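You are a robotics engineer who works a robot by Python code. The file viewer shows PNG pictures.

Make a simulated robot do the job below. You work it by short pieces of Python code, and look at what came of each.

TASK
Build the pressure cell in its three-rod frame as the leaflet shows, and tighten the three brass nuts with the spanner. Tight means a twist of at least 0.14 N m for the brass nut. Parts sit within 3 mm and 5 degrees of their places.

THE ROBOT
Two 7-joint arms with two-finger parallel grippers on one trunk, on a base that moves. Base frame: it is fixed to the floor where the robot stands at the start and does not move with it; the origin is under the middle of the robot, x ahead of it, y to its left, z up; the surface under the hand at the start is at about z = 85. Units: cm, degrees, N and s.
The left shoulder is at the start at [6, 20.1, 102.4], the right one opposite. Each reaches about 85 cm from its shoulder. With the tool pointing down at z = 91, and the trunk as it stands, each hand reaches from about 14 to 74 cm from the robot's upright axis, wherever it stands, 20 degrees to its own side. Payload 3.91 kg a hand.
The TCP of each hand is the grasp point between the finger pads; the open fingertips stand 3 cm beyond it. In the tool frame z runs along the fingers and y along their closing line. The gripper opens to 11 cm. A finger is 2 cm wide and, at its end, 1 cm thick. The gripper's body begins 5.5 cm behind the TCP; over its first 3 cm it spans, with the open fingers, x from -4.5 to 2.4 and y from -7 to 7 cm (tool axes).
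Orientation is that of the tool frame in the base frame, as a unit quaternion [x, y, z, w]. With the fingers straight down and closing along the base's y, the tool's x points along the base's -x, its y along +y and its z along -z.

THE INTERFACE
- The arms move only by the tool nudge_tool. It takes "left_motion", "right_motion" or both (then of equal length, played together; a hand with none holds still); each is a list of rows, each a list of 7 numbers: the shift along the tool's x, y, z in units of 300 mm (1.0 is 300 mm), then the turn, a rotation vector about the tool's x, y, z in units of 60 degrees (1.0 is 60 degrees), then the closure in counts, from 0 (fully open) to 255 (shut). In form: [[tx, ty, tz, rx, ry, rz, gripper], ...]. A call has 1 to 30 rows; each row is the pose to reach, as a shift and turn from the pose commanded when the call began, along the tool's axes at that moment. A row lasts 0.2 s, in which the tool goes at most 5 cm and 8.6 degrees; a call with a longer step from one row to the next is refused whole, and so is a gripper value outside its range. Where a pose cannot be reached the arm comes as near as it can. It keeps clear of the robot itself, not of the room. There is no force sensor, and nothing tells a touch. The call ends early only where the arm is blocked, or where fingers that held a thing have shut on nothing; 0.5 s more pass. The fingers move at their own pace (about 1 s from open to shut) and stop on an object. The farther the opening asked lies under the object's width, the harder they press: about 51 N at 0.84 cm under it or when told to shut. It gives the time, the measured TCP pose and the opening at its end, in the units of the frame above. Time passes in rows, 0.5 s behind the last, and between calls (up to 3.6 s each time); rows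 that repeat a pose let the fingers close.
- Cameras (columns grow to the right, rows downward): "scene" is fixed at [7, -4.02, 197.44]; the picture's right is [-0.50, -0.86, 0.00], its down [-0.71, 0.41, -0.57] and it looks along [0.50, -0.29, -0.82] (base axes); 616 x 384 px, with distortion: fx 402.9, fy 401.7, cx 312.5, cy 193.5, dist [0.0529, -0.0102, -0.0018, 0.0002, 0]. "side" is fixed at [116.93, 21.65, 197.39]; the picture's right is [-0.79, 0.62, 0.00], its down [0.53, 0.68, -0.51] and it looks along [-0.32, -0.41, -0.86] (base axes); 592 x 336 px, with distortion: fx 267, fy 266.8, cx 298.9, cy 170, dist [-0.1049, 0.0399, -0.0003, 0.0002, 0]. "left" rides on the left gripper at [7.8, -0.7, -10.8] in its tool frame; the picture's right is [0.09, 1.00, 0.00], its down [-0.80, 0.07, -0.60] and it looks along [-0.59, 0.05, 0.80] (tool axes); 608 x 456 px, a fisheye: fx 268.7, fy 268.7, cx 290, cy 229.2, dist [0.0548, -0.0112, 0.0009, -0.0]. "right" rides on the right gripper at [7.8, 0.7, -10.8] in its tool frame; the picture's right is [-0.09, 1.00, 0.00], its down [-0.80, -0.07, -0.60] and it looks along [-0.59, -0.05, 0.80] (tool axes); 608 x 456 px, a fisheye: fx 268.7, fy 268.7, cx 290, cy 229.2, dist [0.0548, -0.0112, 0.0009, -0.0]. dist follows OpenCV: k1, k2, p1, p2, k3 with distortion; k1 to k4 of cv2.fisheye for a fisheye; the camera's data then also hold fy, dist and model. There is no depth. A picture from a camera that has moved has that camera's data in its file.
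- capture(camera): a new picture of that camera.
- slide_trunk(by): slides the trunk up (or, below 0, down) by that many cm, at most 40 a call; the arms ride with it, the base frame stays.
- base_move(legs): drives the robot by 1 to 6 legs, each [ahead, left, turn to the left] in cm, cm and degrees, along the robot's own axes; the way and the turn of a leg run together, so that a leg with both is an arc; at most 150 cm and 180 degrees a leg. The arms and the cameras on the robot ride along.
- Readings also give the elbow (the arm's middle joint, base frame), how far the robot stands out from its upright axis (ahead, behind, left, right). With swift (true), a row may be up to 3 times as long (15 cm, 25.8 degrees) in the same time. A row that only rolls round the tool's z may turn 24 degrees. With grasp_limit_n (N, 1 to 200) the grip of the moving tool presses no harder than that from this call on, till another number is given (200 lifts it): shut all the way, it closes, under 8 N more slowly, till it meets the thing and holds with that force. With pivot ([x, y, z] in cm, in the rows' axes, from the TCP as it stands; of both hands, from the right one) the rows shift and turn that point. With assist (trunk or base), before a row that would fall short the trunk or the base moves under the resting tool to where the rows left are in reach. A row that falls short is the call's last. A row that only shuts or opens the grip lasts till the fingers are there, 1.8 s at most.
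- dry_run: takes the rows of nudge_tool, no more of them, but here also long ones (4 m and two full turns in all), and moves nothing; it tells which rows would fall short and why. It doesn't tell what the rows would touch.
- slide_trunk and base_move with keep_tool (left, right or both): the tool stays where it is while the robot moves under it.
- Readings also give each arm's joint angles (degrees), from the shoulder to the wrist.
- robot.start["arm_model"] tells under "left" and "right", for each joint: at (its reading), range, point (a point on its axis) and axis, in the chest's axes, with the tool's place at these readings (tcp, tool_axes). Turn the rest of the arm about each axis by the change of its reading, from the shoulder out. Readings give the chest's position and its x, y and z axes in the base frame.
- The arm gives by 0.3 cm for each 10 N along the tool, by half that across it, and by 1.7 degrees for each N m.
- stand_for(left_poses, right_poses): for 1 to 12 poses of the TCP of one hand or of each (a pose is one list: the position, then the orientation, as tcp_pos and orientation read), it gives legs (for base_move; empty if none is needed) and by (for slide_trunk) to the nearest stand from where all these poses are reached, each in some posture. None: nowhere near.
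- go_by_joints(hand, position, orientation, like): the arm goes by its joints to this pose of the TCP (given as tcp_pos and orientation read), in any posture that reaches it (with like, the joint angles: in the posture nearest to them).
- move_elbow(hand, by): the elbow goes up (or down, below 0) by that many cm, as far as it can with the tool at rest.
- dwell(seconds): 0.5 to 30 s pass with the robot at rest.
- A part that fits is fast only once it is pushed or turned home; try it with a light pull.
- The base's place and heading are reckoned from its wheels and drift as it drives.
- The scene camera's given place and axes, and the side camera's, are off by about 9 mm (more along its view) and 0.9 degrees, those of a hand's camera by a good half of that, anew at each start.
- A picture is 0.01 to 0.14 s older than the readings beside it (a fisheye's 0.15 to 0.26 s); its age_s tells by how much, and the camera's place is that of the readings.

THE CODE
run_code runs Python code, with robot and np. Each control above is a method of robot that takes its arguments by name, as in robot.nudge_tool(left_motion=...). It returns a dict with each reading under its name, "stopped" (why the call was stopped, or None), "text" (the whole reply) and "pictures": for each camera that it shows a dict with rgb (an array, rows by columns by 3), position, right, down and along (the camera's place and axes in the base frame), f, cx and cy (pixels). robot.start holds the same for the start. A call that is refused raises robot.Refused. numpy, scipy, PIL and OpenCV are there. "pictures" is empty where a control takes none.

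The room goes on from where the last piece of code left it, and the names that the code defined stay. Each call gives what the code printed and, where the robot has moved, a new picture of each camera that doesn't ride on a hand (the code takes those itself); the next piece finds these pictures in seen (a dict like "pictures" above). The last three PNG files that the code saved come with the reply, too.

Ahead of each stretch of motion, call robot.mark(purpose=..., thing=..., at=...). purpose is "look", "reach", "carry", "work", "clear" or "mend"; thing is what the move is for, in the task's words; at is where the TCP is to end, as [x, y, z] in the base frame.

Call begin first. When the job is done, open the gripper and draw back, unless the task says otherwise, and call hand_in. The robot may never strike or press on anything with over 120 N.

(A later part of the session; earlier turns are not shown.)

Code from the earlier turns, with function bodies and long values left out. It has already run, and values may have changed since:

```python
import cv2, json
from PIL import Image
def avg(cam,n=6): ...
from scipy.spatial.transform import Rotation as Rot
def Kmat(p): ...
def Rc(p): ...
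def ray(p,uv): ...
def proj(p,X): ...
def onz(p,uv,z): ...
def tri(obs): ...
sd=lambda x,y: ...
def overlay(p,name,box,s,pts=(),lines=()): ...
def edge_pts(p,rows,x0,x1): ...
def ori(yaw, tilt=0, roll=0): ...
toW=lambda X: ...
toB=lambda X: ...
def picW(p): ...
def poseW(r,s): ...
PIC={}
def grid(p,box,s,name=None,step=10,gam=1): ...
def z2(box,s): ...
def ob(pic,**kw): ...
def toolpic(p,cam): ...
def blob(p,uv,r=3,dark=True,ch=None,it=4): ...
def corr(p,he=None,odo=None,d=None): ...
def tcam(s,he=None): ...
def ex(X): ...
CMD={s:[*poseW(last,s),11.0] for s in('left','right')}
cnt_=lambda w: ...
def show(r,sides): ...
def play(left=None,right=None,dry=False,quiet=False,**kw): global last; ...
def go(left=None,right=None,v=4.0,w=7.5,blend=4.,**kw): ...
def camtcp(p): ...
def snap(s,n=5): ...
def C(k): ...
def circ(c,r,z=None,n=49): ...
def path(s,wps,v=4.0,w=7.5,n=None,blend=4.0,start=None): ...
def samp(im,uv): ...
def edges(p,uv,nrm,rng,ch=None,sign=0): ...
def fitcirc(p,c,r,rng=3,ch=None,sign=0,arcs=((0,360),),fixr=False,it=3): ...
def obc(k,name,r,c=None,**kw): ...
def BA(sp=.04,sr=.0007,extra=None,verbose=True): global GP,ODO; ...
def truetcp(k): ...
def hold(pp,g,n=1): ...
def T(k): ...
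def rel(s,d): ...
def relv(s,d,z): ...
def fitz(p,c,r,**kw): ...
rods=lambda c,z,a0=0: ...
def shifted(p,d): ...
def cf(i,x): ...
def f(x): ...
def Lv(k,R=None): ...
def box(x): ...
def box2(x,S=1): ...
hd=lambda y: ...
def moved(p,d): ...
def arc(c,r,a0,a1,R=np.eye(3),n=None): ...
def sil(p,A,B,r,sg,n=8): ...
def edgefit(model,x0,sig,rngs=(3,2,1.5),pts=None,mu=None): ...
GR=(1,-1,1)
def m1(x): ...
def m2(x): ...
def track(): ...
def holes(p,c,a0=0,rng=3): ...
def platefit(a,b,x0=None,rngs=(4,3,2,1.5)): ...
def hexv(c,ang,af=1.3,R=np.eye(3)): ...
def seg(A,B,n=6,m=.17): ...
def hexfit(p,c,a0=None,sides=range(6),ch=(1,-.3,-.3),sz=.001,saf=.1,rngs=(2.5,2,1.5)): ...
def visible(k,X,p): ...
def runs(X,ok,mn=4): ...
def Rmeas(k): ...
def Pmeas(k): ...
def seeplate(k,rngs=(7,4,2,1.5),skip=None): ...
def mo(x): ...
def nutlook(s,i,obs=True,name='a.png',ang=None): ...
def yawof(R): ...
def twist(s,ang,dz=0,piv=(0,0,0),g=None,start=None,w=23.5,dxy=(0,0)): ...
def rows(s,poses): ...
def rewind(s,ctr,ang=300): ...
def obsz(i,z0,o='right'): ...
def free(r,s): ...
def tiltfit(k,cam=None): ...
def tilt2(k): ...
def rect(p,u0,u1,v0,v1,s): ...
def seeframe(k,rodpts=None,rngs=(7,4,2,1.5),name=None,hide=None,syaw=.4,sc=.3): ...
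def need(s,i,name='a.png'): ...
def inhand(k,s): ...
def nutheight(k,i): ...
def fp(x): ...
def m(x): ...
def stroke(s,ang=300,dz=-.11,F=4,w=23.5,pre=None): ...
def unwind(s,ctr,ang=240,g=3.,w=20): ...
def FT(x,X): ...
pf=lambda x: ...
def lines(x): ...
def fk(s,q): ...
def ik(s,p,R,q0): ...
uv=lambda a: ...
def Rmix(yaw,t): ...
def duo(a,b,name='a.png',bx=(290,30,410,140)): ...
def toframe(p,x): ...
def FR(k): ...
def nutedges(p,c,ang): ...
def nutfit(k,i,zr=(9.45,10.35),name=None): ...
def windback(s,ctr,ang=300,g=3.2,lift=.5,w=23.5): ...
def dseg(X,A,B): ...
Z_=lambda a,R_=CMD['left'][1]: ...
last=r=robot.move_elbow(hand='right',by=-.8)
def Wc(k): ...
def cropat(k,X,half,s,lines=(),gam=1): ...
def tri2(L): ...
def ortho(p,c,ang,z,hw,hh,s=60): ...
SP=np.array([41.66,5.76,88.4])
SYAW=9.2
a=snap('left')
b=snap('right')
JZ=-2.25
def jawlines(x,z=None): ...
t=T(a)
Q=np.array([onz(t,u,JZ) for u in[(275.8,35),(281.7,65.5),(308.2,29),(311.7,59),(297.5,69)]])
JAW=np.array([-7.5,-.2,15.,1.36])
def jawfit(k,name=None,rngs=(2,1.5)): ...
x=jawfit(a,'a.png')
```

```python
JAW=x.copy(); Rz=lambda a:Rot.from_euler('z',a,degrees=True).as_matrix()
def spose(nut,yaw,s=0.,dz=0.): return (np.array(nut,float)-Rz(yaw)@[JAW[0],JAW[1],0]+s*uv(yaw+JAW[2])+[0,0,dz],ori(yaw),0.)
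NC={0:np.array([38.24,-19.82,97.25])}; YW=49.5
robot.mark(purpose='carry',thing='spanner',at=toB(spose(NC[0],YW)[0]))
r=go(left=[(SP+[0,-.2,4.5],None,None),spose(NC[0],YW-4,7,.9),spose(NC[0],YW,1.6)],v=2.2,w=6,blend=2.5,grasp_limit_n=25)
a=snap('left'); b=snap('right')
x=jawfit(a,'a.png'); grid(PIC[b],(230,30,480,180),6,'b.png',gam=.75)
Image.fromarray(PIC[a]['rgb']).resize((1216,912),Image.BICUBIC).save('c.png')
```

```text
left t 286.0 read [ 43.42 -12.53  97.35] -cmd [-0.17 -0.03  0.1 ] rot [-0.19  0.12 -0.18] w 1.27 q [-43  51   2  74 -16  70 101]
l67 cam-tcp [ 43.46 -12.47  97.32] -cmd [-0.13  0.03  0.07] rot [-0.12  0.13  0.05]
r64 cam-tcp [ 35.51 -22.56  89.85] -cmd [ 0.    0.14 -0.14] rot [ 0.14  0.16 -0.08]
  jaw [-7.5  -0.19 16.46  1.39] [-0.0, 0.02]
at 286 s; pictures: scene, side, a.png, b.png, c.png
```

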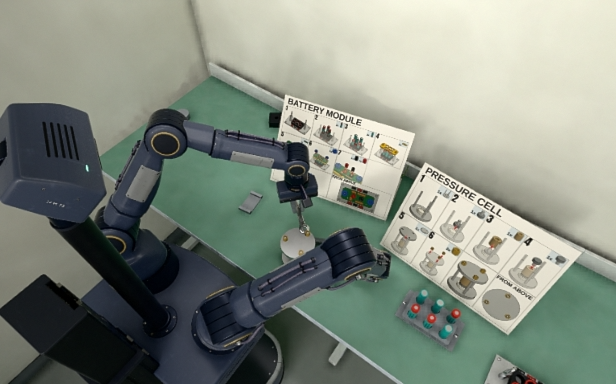

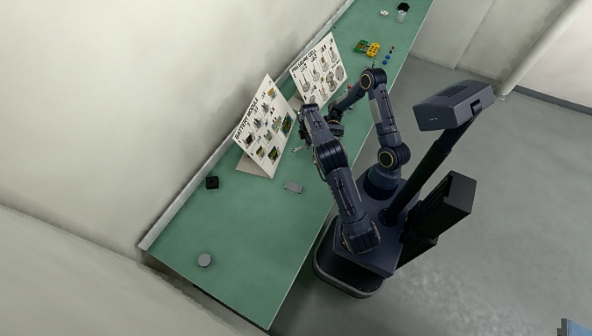

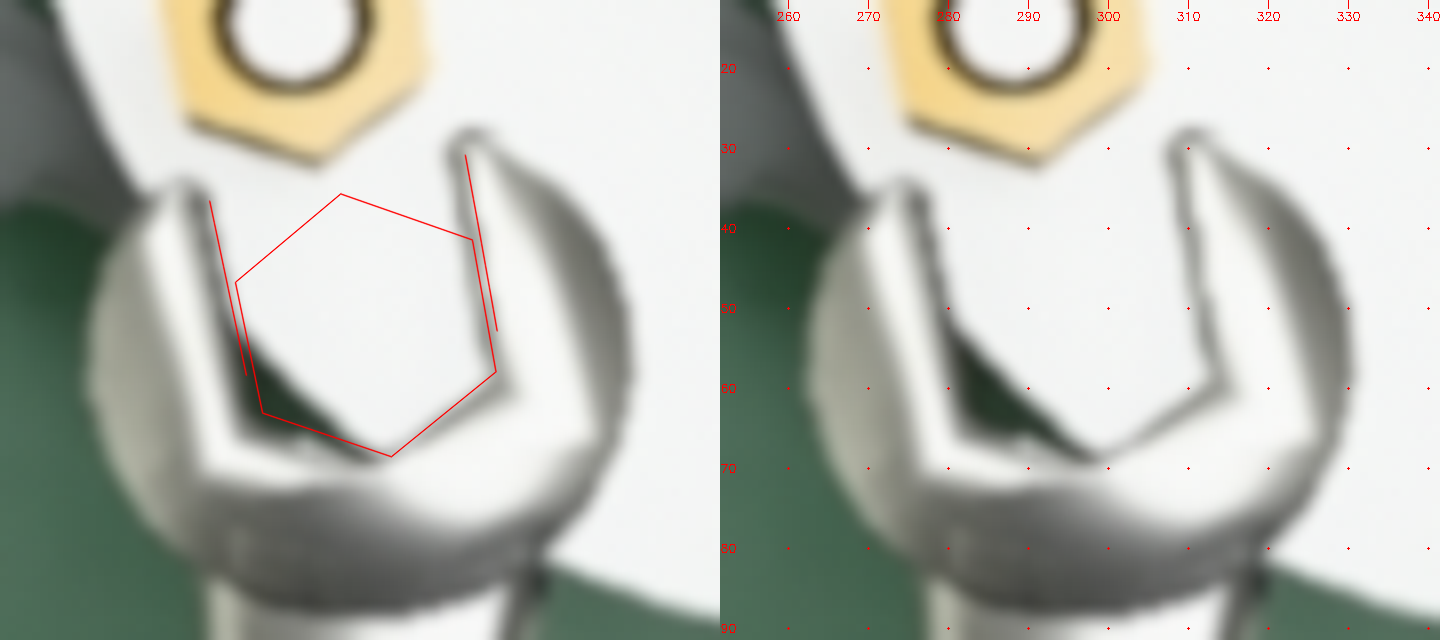

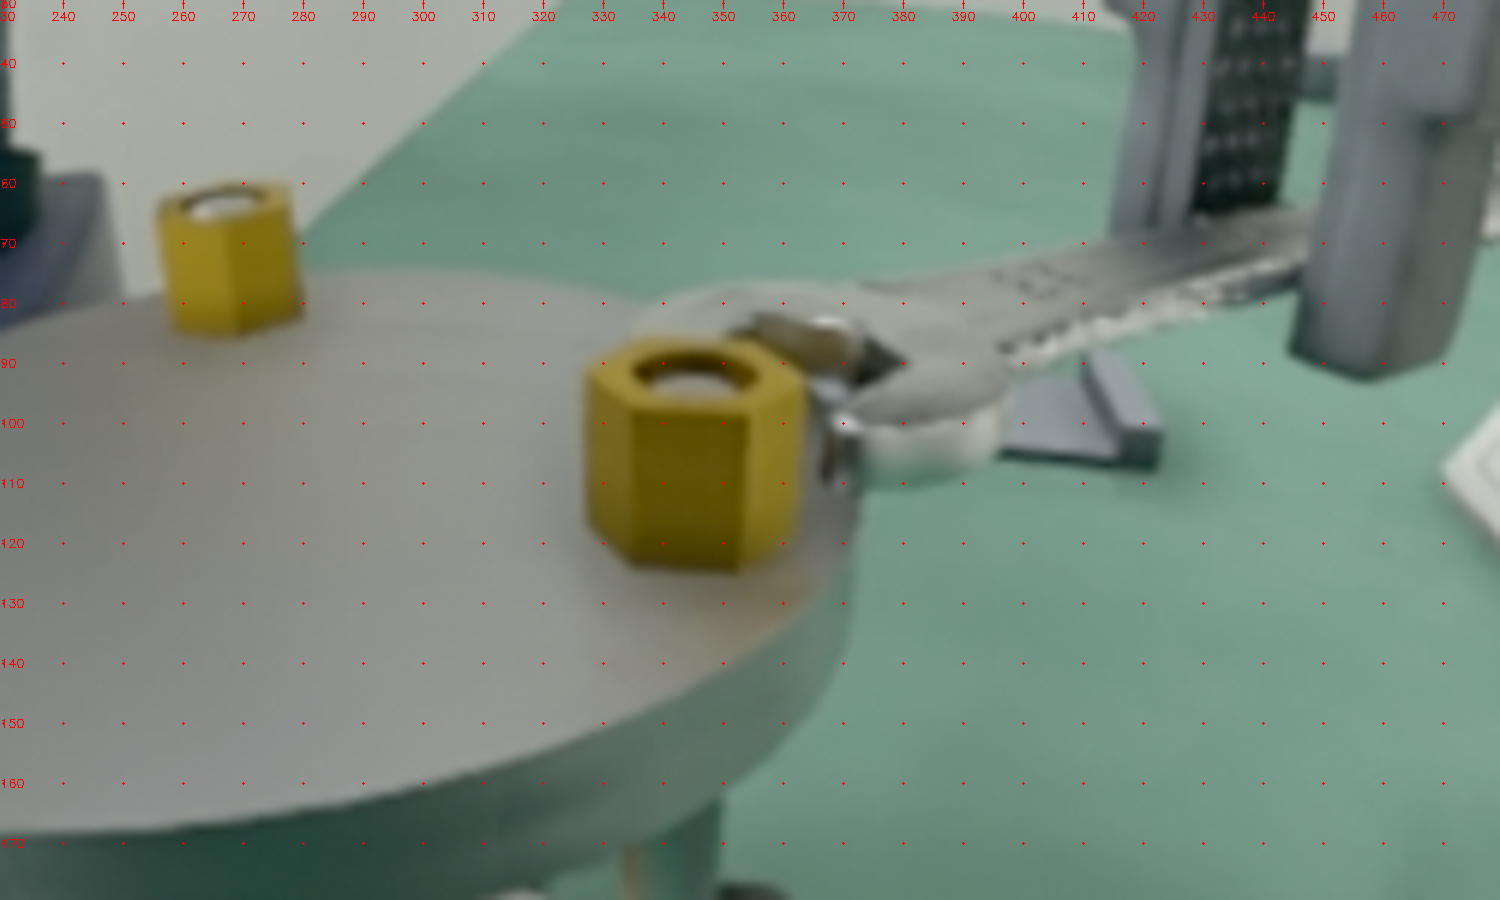

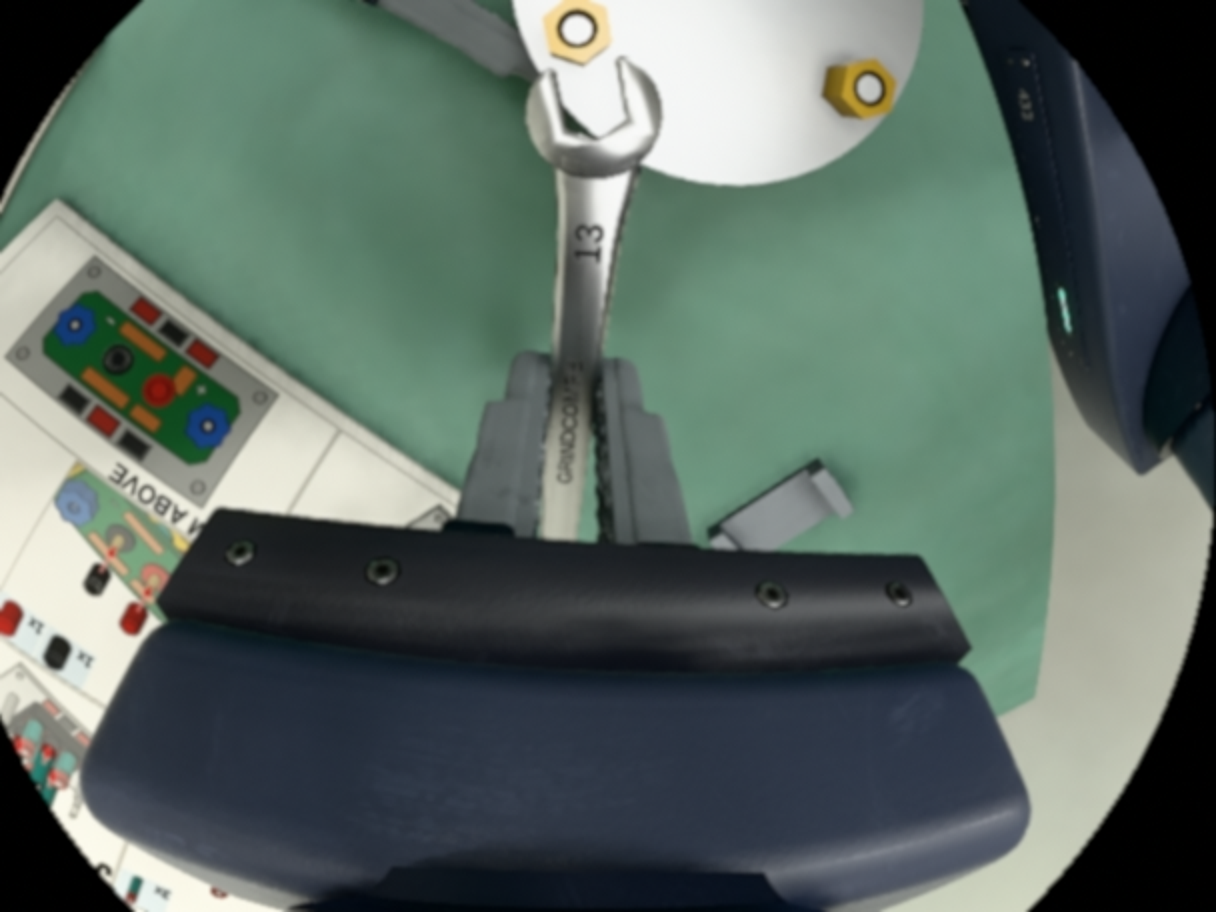

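```python
JAW=np.array([-7.47,-.255,15.,1.36])
def gapfit(k,name=None,zt=-1.72):
    t=T(k); im=t['rgb'].astype(np.float32); yl=(im[...,0]-im[...,2])/(im[...,0]+im[...,2]+20); m_=(yl>.08).astype(np.uint8); m_[80:]=0; m_[:,:255]=0; m_[:,335:]=0
    ch=(1,0,-1); best=None; e=uv(JAW[2]); n=uv(JAW[2]+90); J=np.r_[JAW[:2],zt]; Y=cv2.GaussianBlur(yl,(0,0),.7)
    def sc(x):
        c=J-x[0]*e+x[1]*n; I=hexv(c,x[2],1.18); O=hexv(c,x[2],1.42); f=lambda X:samp(Y,np.clip(proj(t,X),1,600)[None]).mean()
        return -(f(np.concatenate([seg(I[i],I[i+1],7,0) for i in range(6)]))-f(np.concatenate([seg(O[i],O[i+1],7,0) for i in range(6)]))+.5*(f(circ(c,.52))-f(circ(c,.3))))
    from scipy.optimize import minimize
    G=min((sc((s,l,an)),s,l,an) for s in np.arange(0,2.3,.15) for l in np.arange(-.45,.46,.15) for an in(0,15,30,45))
    x=minimize(sc,G[1:],method='Nelder-Mead',options=dict(initial_simplex=np.array(G[1:])+np.r_[[[0,0,0]],np.diag([.06,.06,6])],xatol=.005,fatol=1e-6)).x
    print('  stand-off %.2f lateral %.2f nut-jaw angle %.1f'%(x[0],x[1],(x[2]-JAW[2]+30)%60-30))
    if name: overlay(t,name,(245,0,345,95),8,[],jawlines(JAW)+[hexv(J-x[0]*e+x[1]*n,x[2])])
    return x[0],x[1],(x[2]-JAW[2]+30)%60-30
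g_=gapfit(a,'a.png')
```

```text
stand-off 1.67 lateral -0.05 nut-jaw angle 1.3
at 286 s; pictures: a.png
```

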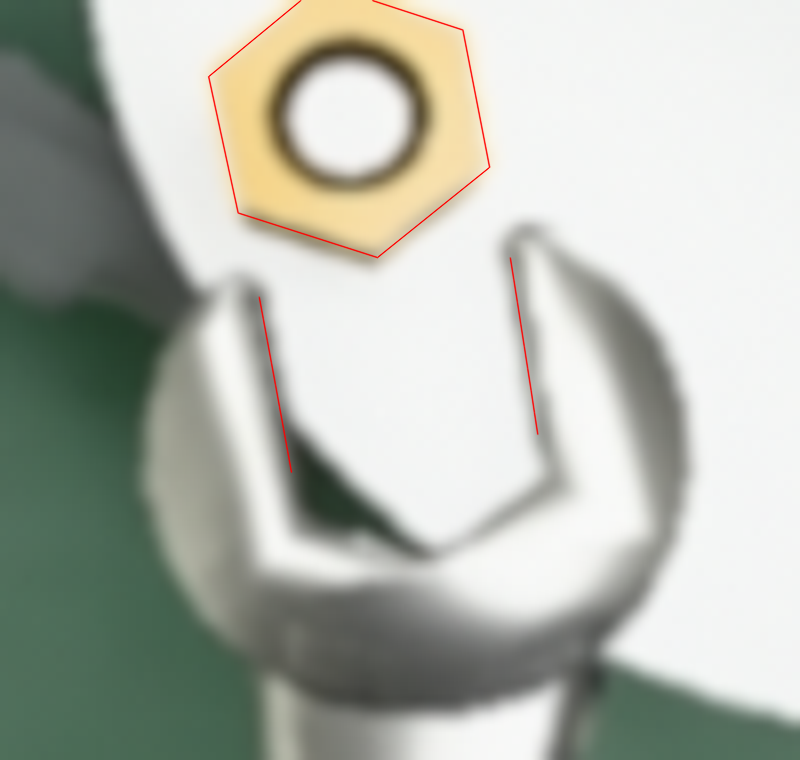

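```python
def nutcmd(g_):
    y=yawof(CMD['left'][1]); return CMD['left'][0]+Rz(y)@(np.r_[JAW[:2],0]-g_[0]*uv(JAW[2])+g_[1]*uv(JAW[2]+90))
NC[0]=nutcmd(g_); YW+=.7; print(NC[0])
robot.mark(purpose='work',thing='brass nut',at=toB(spose(NC[0],YW)[0]))
r=go(left=[spose(NC[0],YW,1.4),spose(NC[0],YW,.9)],v=.25,blend=.1)
a=snap('left',3); g_=gapfit(a,'a.png')
if g_[0]<1.15:
    r=go(left=[spose(NC[0],YW,.1)],v=.3); a=snap('left',3); g_=gapfit(a,'a.png'); print(nutcmd(g_))
b=snap('right',3); grid(PIC[b],(230,30,480,180),5,'b.png',gam=.75)
```

```text
[ 38.27 -19.87  97.25]
  left t 287.3 read [ 43.33 -12.82  97.49] -cmd [0.1  0.33 0.24] rot [ 0.51 -0.05  0.05] w 1.27 q [-44  51   1  73 -17  71 102]
l68 cam-tcp [ 43.32 -12.84  97.4 ] -cmd [0.09 0.31 0.15] rot [0.71 0.01 0.09]
  stand-off 1.38 lateral -0.03 nut-jaw angle 0.2
r65 cam-tcp [ 35.52 -22.58  89.82] -cmd [ 0.01  0.12 -0.17] rot [ 0.28  0.04 -0.34]
at 287 s; pictures: scene, side, a.png, b.png
```

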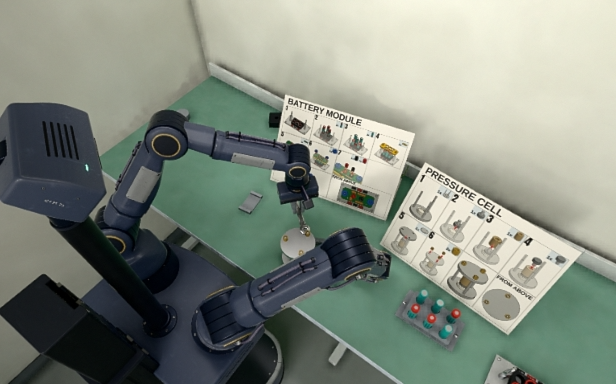

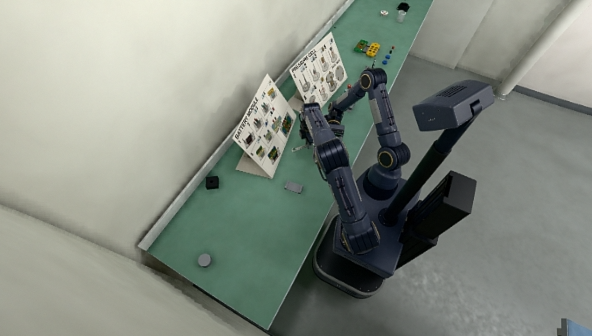

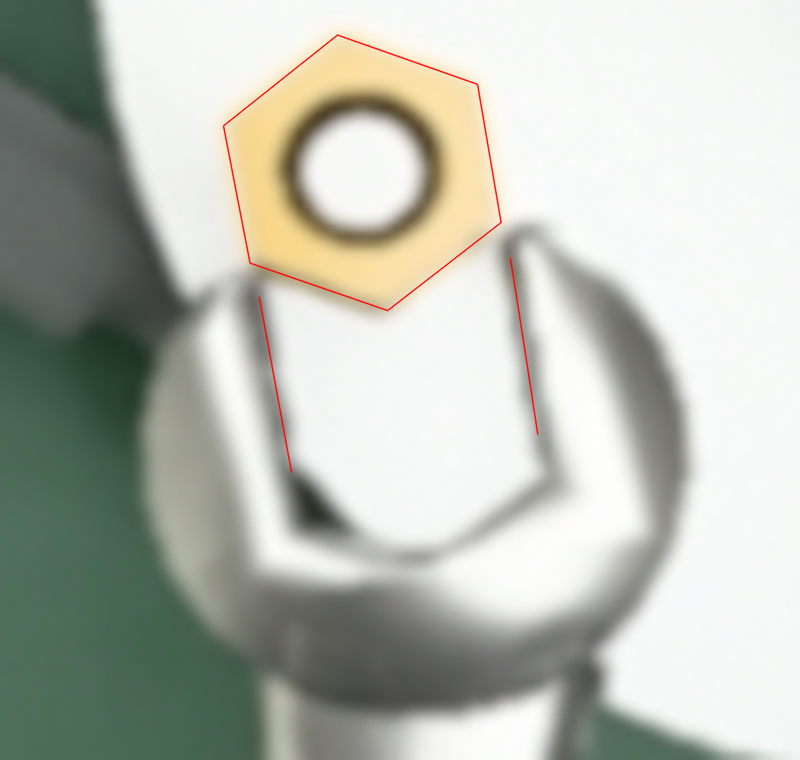

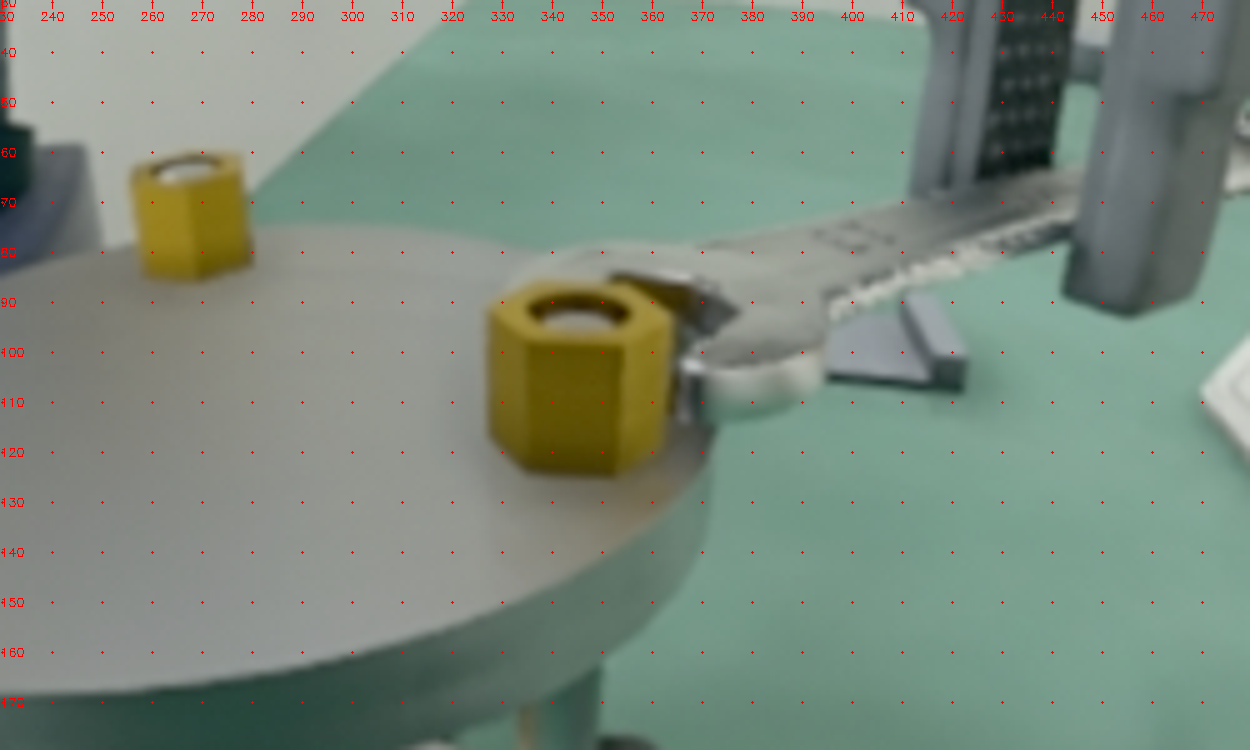

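```python
nl=uv(YW+JAW[2]+90)
r=go(left=[spose(NC[0]-.14*nl,YW,1.05)],v=.15)
a=snap('left',3); g_=gapfit(a,'a.png')
```

```text
left t 288.2 read [ 43.34 -12.83  97.44] -cmd [-0.09  0.24  0.19] rot [ 0.51 -0.05  0.05] w 1.27 q [-44  51   1  73 -16  71 102]
l69 cam-tcp [ 43.33 -12.85  97.35] -cmd [-0.09  0.23  0.1 ] rot [0.66 0.04 0.05]
  stand-off 1.38 lateral -0.04 nut-jaw angle -0.3
at 288 s; pictures: scene, side, a.png
```

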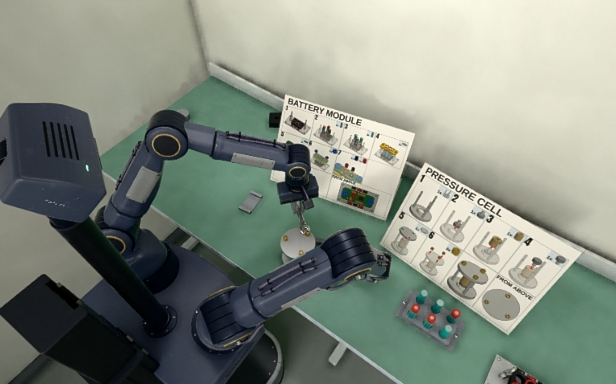

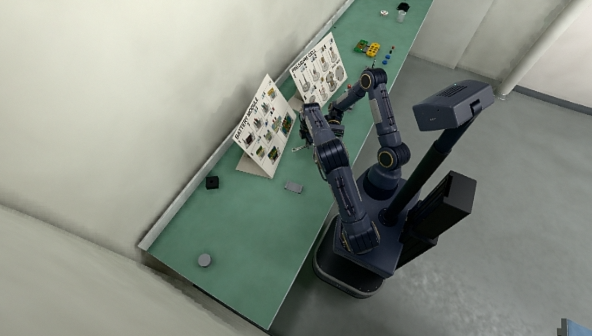

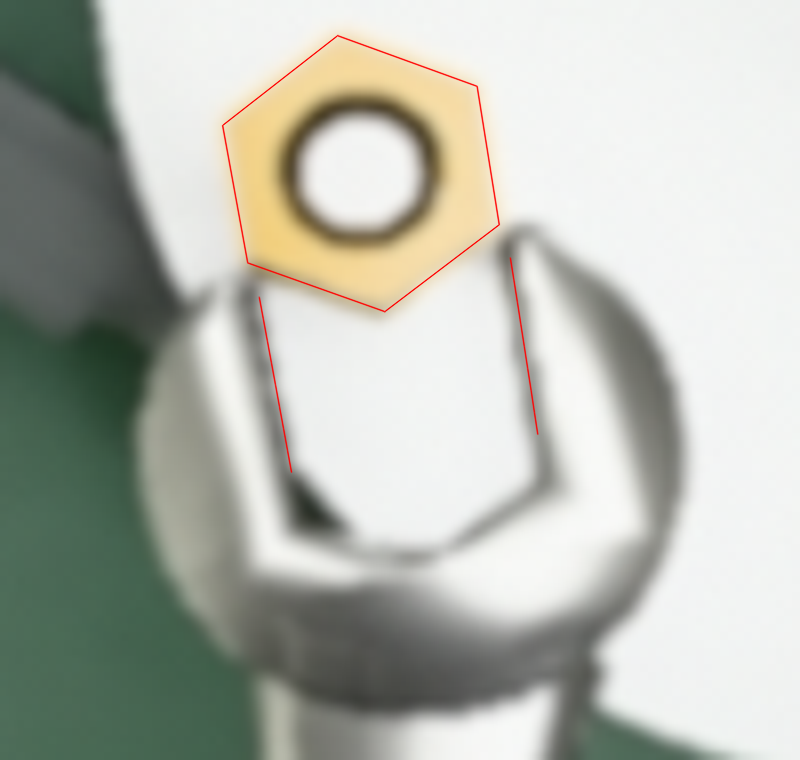

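```python
r=go(left=[spose(NC[0]-.3*nl,YW,1.02)],v=.15)
a=snap('left',3); g_=gapfit(a,'a.png'); grid(PIC[a],(262,5,322,65),14,'b.png',step=5)
```

```text
left t 289.5 read [ 43.29 -13.34  97.2 ] -cmd [-0.27 -0.17 -0.05] rot [ 0.28  0.23 -0.52] w 1.27 q [-43  52   1  73 -16  71 102]
l70 cam-tcp [ 43.37 -13.28  97.29] -cmd [-0.19 -0.11  0.04] rot [ 0.18  0.06 -0.28]
  stand-off 0.93 lateral 0.04 nut-jaw angle -2.4
at 289 s; pictures: scene, side, a.png, b.png
```

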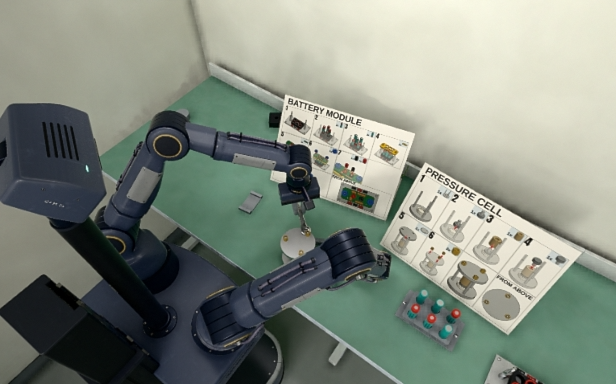

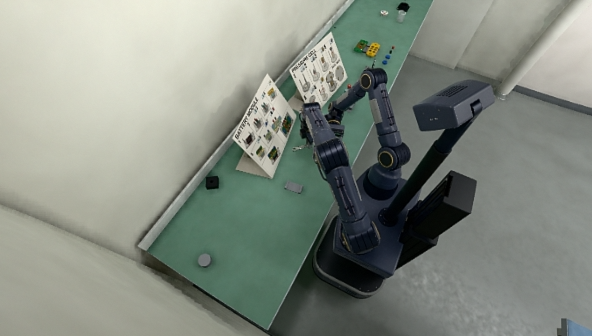

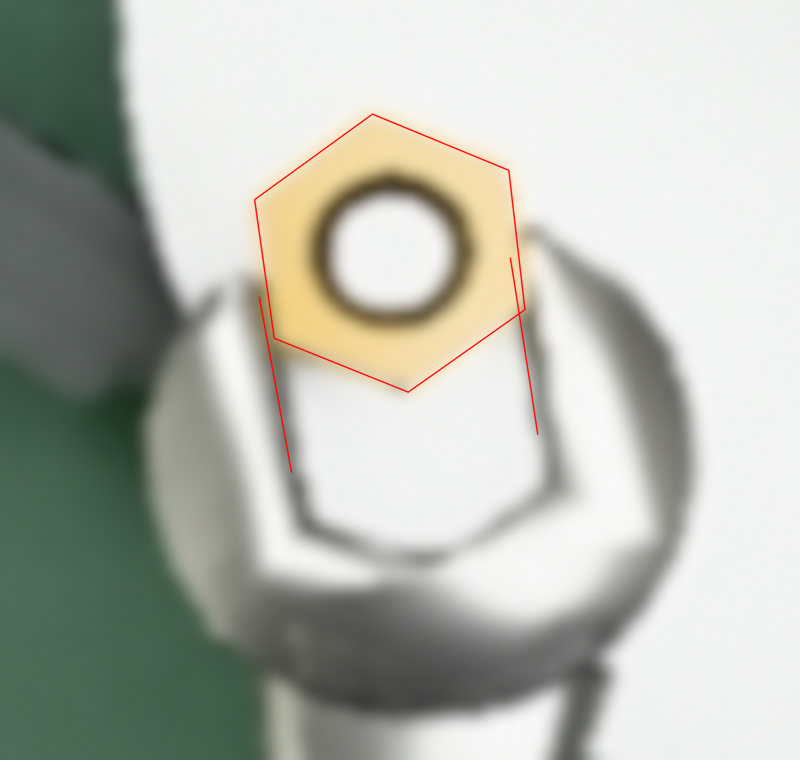

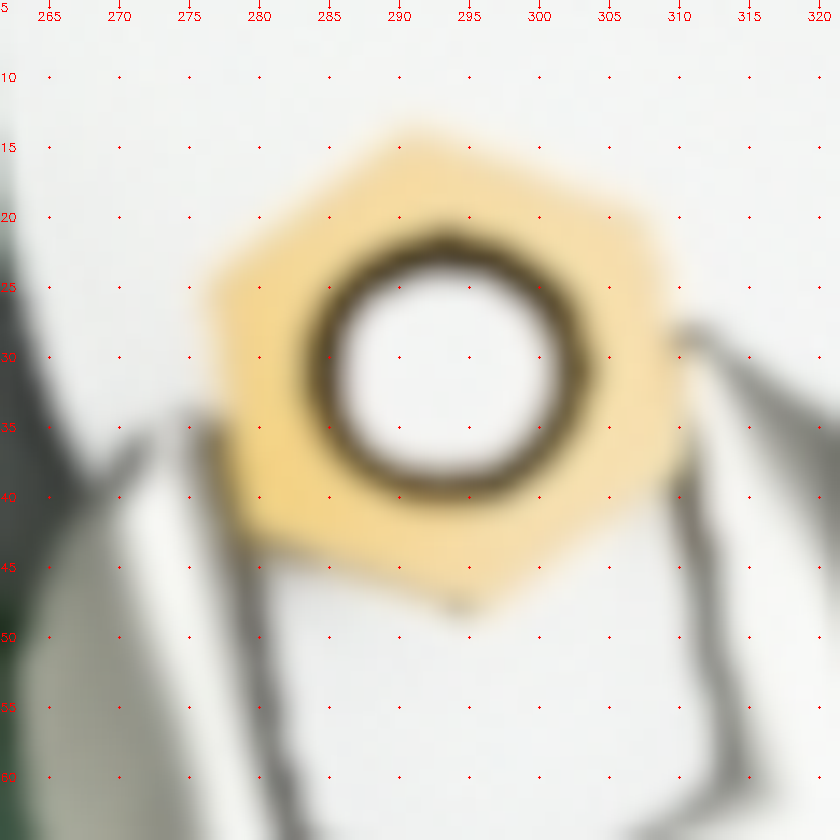

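```python
NC[0]=NC[0]-.14*nl
r=go(left=[spose(NC[0],YW,.15)],v=.3); a=snap('left',3); g_=gapfit(a,'a.png'); print(nutcmd(g_)); assert g_[0]<.45
NC[0]=NC[0]+.15*uv(YW+15)-g_[0]*uv(YW+15); S0=g_[0]
r=play(right=[tuple(CMD['right'])],grasp_limit_n=8)
b=snap('right',3); B0=b; A0=a
def track(k0,k1,box,ch=(.33,.33,.33),m=14):
    f=lambda k:np.log(PIC[k]['rgb'].astype(np.float32)+12)@np.array(ch,np.float32); A,B=f(k0),f(k1); x0,y0,x1,y1=box
    B=cv2.copyMakeBorder(B,m,m,m,m,cv2.BORDER_REPLICATE); c=cv2.matchTemplate(B[y0:y1+2*m,x0:x1+2*m],A[y0:y1,x0:x1],cv2.TM_CCOEFF_NORMED); j,i=np.unravel_index(c[1:-1,1:-1].argmax(),(2*m-1,2*m-1)); j+=1; i+=1
    q=lambda a,b,c_:.5*(a-c_)/(a-2*b+c_)
    return np.array([i-m+q(*c[j,i-1:i+2]),j-m+q(*c[j-1:j+2,i]),c[j,i]])
def yielded(k0,k1):
    print('  bg leaflet',track(k0,k1,(545,215,595,300)),'bg robot',track(k0,k1,(15,160,120,280)),'nutL',track(k0,k1,(250,54,286,90),(1,0,-1)),'nutR',track(k0,k1,(165,98,215,150),(1,0,-1)),'nutF',track(k0,k1,(322,80,368,130),(1,0,-1)),'footR',track(k0,k1,(210,195,250,260)),'footF',track(k0,k1,(326,180,352,250)))
YW-=10; r=go(left=[spose(NC[0],YW+5,S0),spose(NC[0],YW,S0)],w=2.5,blend=.2)
a=snap('left',3); g_=gapfit(a,'a.png'); b=snap('right',3); yielded(B0,b); grid(PIC[b],(140,30,520,290),4,'b.png',gam=.75)
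```

```text
left t 290.8 read [ 42.98 -14.04  97.38] -cmd [-0.07 -0.15  0.13] rot [0.   0.   0.05] w 1.27 q [-44  52   1  72 -16  71 103]
l71 cam-tcp [ 42.94 -14.    97.34] -cmd [-0.1  -0.11  0.09] rot [0.16 0.22 0.08]
  stand-off 0.23 lateral 0.01 nut-jaw angle 1.0
[ 38.35 -20.    97.25]
  right t 291.4 read [ 35.51 -22.59  89.77] -cmd [-0.01  0.11 -0.22] rot [ 0.    0.11 -0.44] w 7.35 q [27 43 -7 99 33 91 26]
r66 cam-tcp [ 35.53 -22.59  89.82] -cmd [ 0.02  0.1  -0.17] rot [ 0.16  0.09 -0.37]
  left t 293.0 read [ 43.87 -14.85  97.44] -cmd [-0.16 -0.05  0.19] rot [-0.02  0.16  0.27] w 1.27 q [-43  54   4  69 -18  72  94]
l72 cam-tcp [ 43.84 -14.74  97.35] -cmd [-0.19  0.06  0.1 ] rot [-0.07  0.15  0.25]
  stand-off 0.12 lateral -0.04 nut-jaw angle 1.1
r67 cam-tcp [ 35.54 -22.59  89.81] -cmd [ 0.03  0.1  -0.17] rot [ 0.21  0.1  -0.3 ]
  bg leaflet [ 0.05 -0.06  1.  ] bg robot [ 0.17 -0.14  1.  ] nutL [0.05 0.06 1.  ] nutR [ 0.08 -0.11  1.  ] nutF [-0.85 -0.3   0.94] footR [ 0.04 -0.18  1.  ] footF [-0.04 -0.01  1.  ]
at 293 s; pictures: scene, side, a.png, b.png
```

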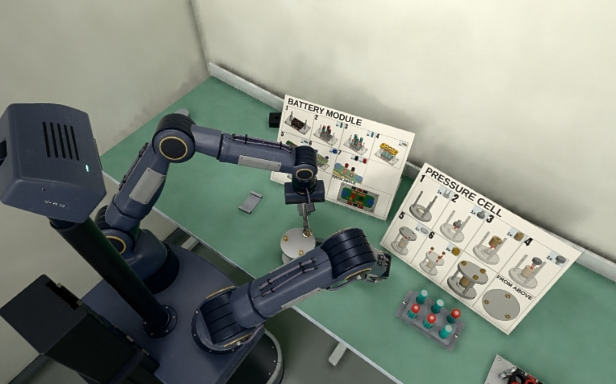

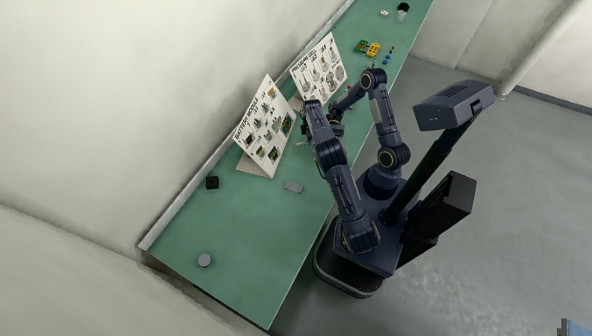

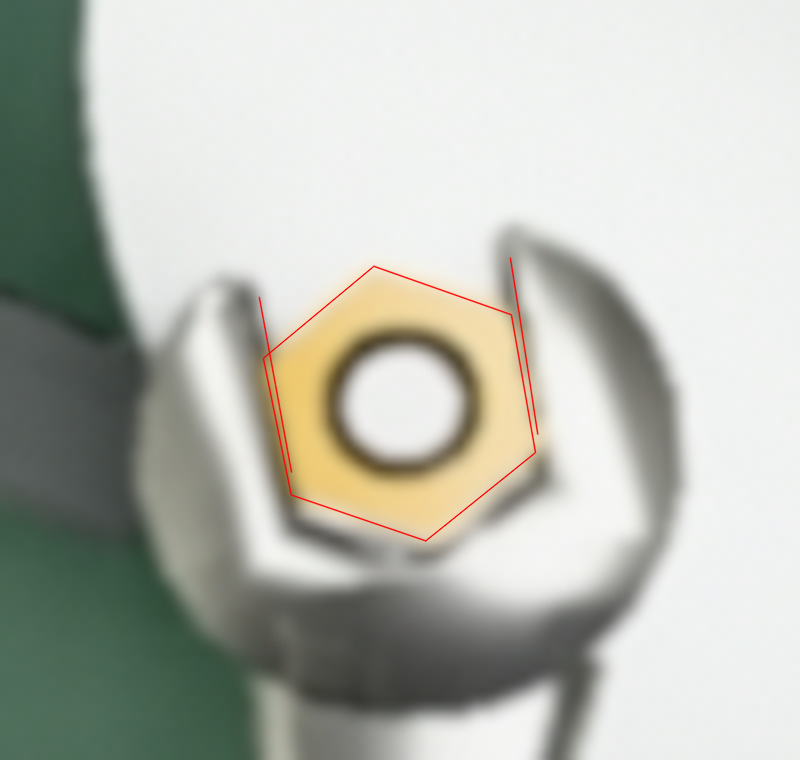

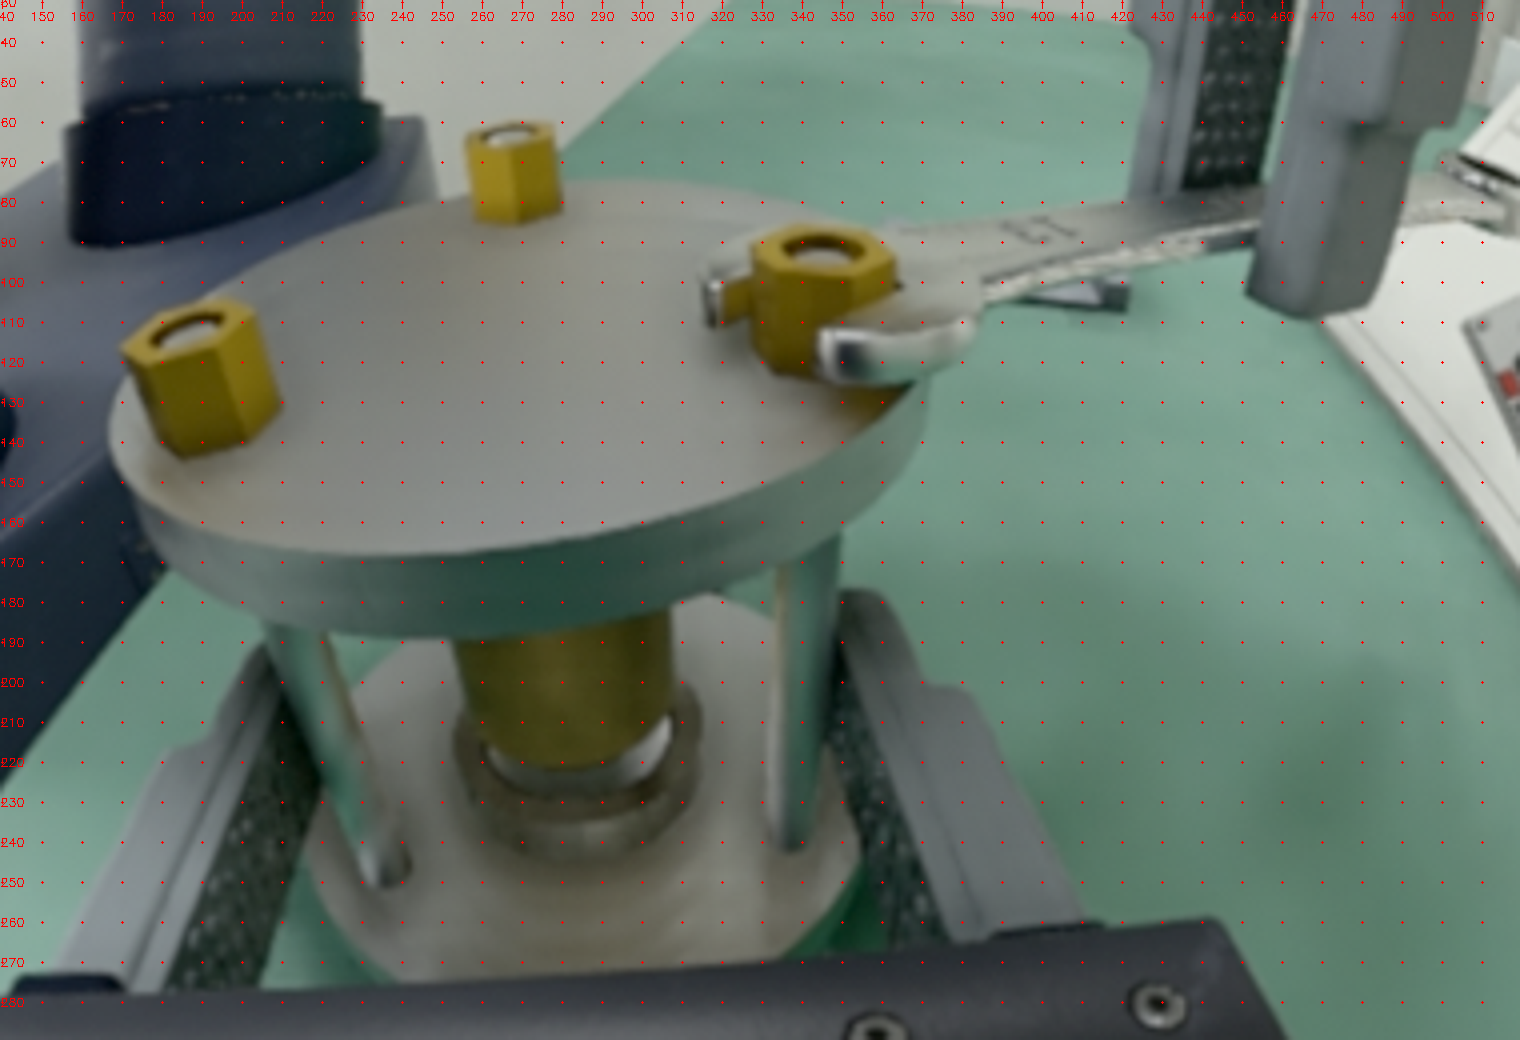

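```python
def state(i):
    a=snap('left',2); b=snap('right',2); g_=gapfit(a,'a.png')
    bg=(track(B0,b,(545,215,595,300))+track(B0,b,(15,160,120,280)))/2; fR=track(B0,b,(210,195,250,260)); fF=track(B0,b,(326,180,352,250))
    nn=[track(B0,b,bx,(1,0,-1))[:2] for j,bx in enumerate([(322,80,368,130),(250,54,286,90),(165,98,215,150)]) if j!=i]
    sp=track(A0,a,(280,105,310,140),m=8)
    print('  yaw %.1f'%yawof(CMD['left'][1]),'bg',bg[:2],'other nuts',nn,'feet',fR[:2],fF[:2],'spanner in grip',sp,'w',last['left_width'],last['right_width'])
    return a,b,g_,max(abs(bg[0])/2,max(np.linalg.norm(n) for n in nn)/1.5)
def pull(i,ang,w=3.):
    global YW
    n=max(2,int(abs(ang)/3)); wp=[spose(NC[i],YW-ang*(j+1)/n,S0) for j in range(n)]; YW-=ang; return go(left=wp,w=w,blend=.1)
while YW>8:
    r=pull(0,12); a,b,g_,y=state(0)
    if y>1 or g_[0]>.5: break
grid(PIC[b],(140,30,520,290),4,'b.png',gam=.75)
```

```text
left t 294.8 read [ 44.76 -16.21  97.4 ] -cmd [-0.23 -0.12  0.15] rot [ 0.14  0.49 -0.  ] w 1.27 q [-41  58   7  63 -20  76  82]
l73 cam-tcp [ 44.83 -16.21  97.32] -cmd [-0.16 -0.12  0.07] rot [0.18 0.38 0.14]
r68 cam-tcp [ 35.49 -22.64  89.93] -cmd [-0.02  0.05 -0.05] rot [ 0.16  0.22 -0.35]
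  stand-off 0.13 lateral -0.05 nut-jaw angle 1.7
  yaw 28.2 bg [ 0.18 -0.13] other nuts [array([0.03, 0.05]), array([ 0.11, -0.17])] feet [ 0.   -0.15] [-0.08 -0.23] spanner in grip [-0.35 -0.7   0.9 ] w 1.27 7.35
  left t 296.4 read [ 45.49 -17.58  97.38] -cmd [-0.17 -0.02  0.13] rot [ 0.27  0.39 -0.13] w 1.27 q [-41  61  10  58 -22  78  71]
l74 cam-tcp [ 45.53 -17.65  97.36] -cmd [-0.13 -0.09  0.11] rot [ 0.07  0.4  -0.12]
r69 cam-tcp [ 35.5  -22.64  89.94] -cmd [-0.01  0.06 -0.05] rot [ 0.17  0.23 -0.31]
  stand-off 0.14 lateral -0.05 nut-jaw angle 2.0
  yaw 16.2 bg [ 0.22 -0.09] other nuts [array([-0.,  0.]), array([ 0.12, -0.17])] feet [-0.03 -0.15] [-0.12 -0.31] spanner in grip [ 0.09 -0.66  0.74] w 1.27 7.35
  left t 298.3 read [ 45.72 -19.09  97.34] -cmd [-0.28  0.03  0.09] rot [ 0.16 -0.03  0.17] w 1.27 q [-42  63  12  54 -24  80  60]
l75 cam-tcp [ 45.91 -19.18  97.39] -cmd [-0.1  -0.05  0.14] rot [ 0.15 -0.03  0.03]
r70 cam-tcp [ 35.51 -22.64  89.94] -cmd [-0.01  0.05 -0.05] rot [ 0.17  0.22 -0.27]
  stand-off 0.14 lateral -0.08 nut-jaw angle 1.8
  yaw 4.2 bg [ 0.32 -0.13] other nuts [array([0.05, 0.02]), array([ 0.14, -0.2 ])] feet [-0.02 -0.14] [-0.06 -0.08] spanner in grip [ 4.47 -0.09  0.65] w 1.27 7.35
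at 298 s; pictures: scene, side, a.png, b.png
```

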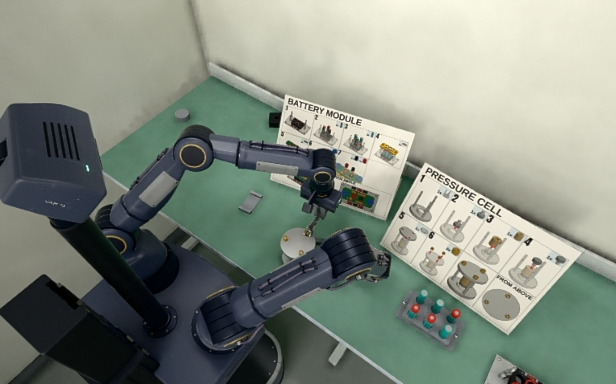

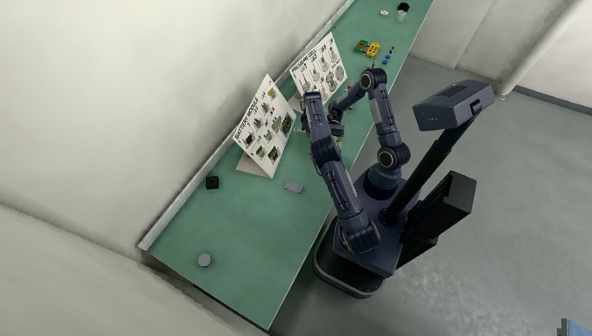

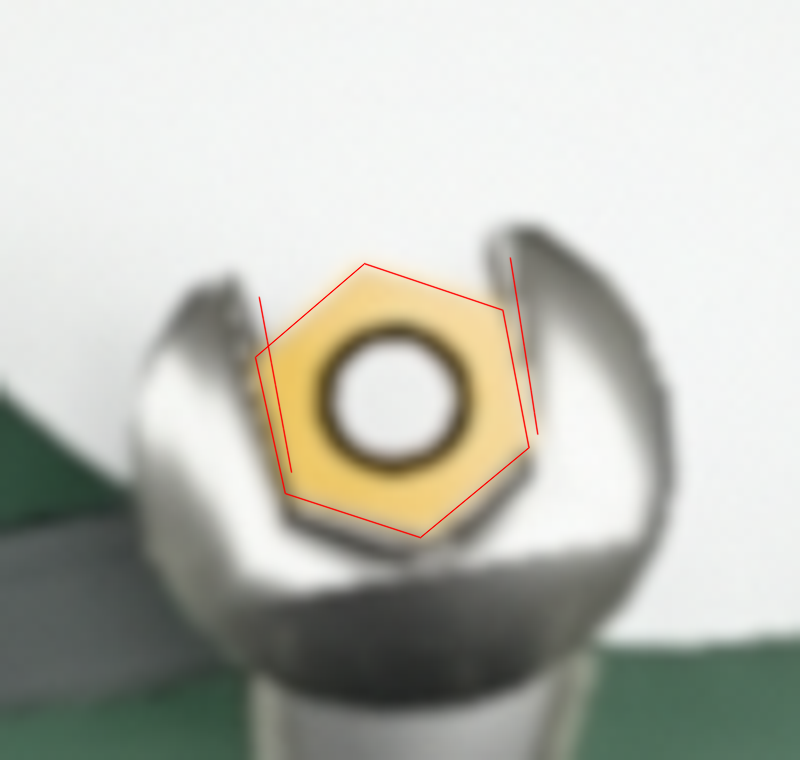

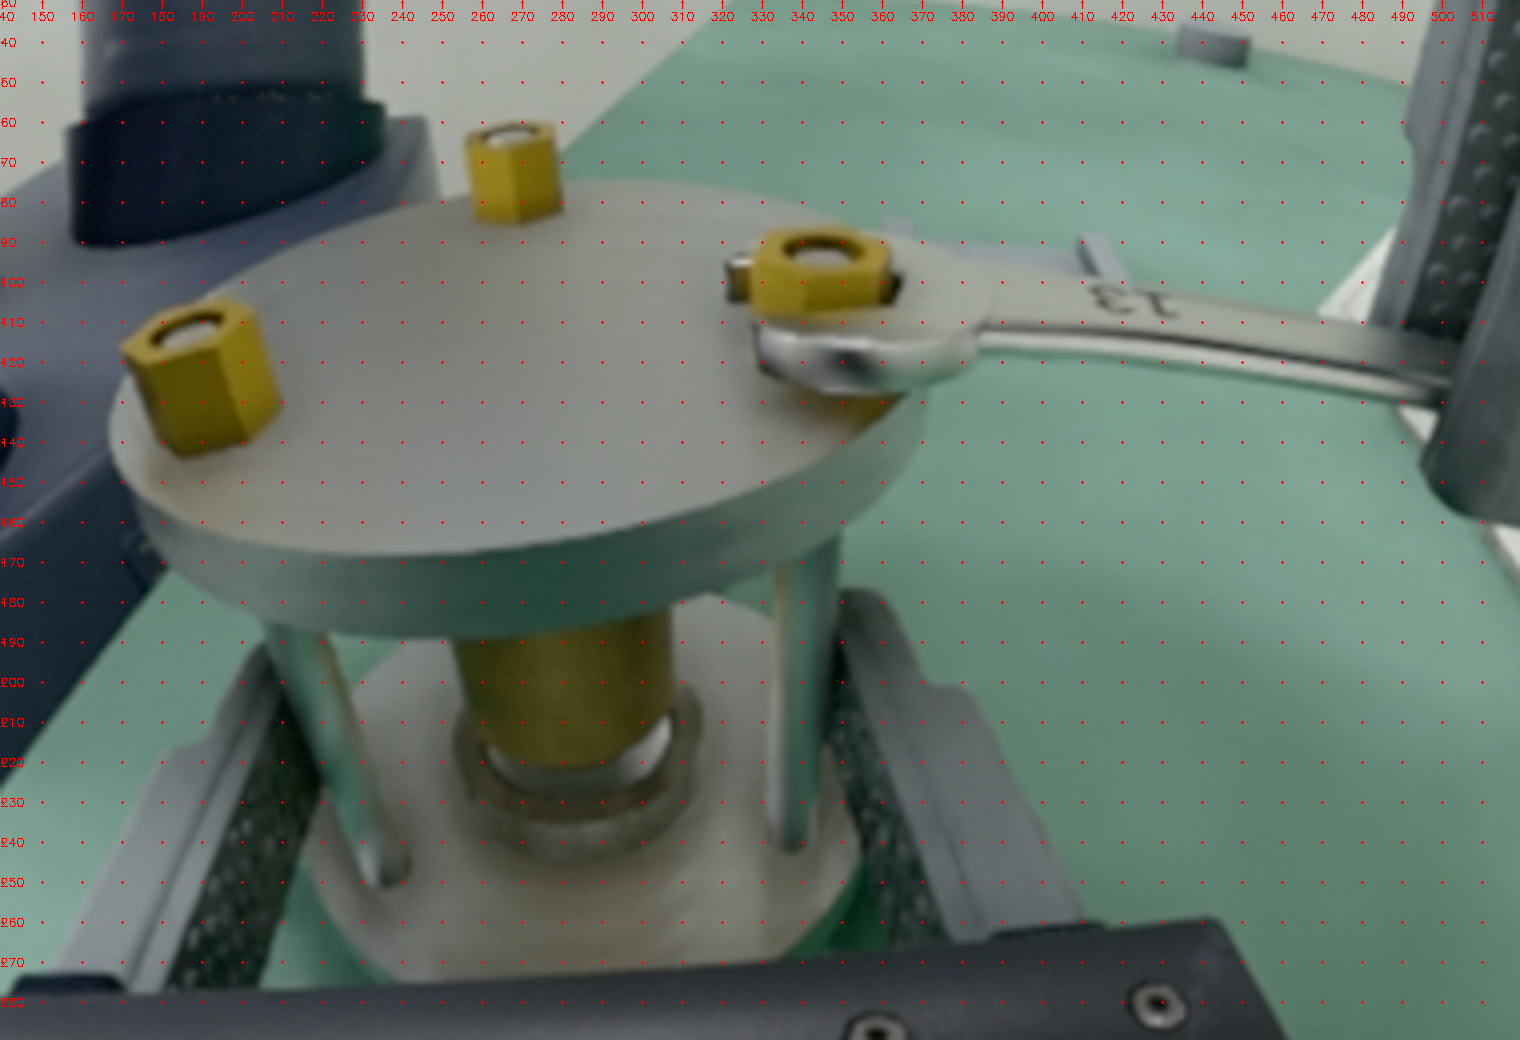

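```python
r=play(right=[tuple(CMD['right'])],grasp_limit_n=3)
for _ in range(2):
    r=pull(0,9); a,b,g_,y=state(0)
    if y>1 or g_[0]>.5: break
grid(PIC[b],(140,30,520,290),4,'b.png',gam=.75)
```

```text
right t 298.9 read [ 35.52 -22.6   89.78] -cmd [ 0.01  0.09 -0.21] rot [-0.09 -0.02 -0.25] w 7.36 q [27 43 -7 99 33 91 26]
  left t 300.5 read [ 45.88 -20.52  97.43] -cmd [-0.17 -0.19  0.18] rot [ 0.26  0.02 -0.12] w 1.27 q [-42  66  13  50 -25  82  52]
l76 cam-tcp [ 45.91 -20.3   97.43] -cmd [-0.15  0.03  0.18] rot [ 0.25  0.05 -0.  ]
r71 cam-tcp [ 35.64 -22.7   89.83] -cmd [ 0.13 -0.   -0.16] rot [-0.08 -0.04 -0.35]
  stand-off 0.14 lateral -0.05 nut-jaw angle 5.5
  yaw -4.8 bg [-0.36 -0.79] other nuts [array([ 0.07, -0.35]), array([0.16, 0.11])] feet [-0.09 -0.25] [0.11 0.01] spanner in grip [ 5.16 -0.12  0.63] w 1.27 7.36
  left t 302.1 read [ 45.8  -21.61  97.26] -cmd [-0.1  -0.08  0.01] rot [0.16 0.2  0.31] w 1.27 q [-42  68  14  47 -26  83  44]
l77 cam-tcp [ 45.72 -21.48  97.28] -cmd [-0.18  0.05  0.03] rot [0.11 0.15 0.21]
r72 cam-tcp [ 35.64 -22.71  89.82] -cmd [ 0.13 -0.01 -0.16] rot [-0.09 -0.05 -0.36]
  stand-off 0.14 lateral -0.07 nut-jaw angle 4.2
  yaw -13.8 bg [-0.47 -0.72] other nuts [array([ 0.17, -0.34]), array([0.2, 0.1])] feet [-0.12 -0.36] [ 0.   -0.35] spanner in grip [ 5.03 -0.25  0.62] w 1.27 7.36
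at 302 s; pictures: scene, side, a.png, b.png
```

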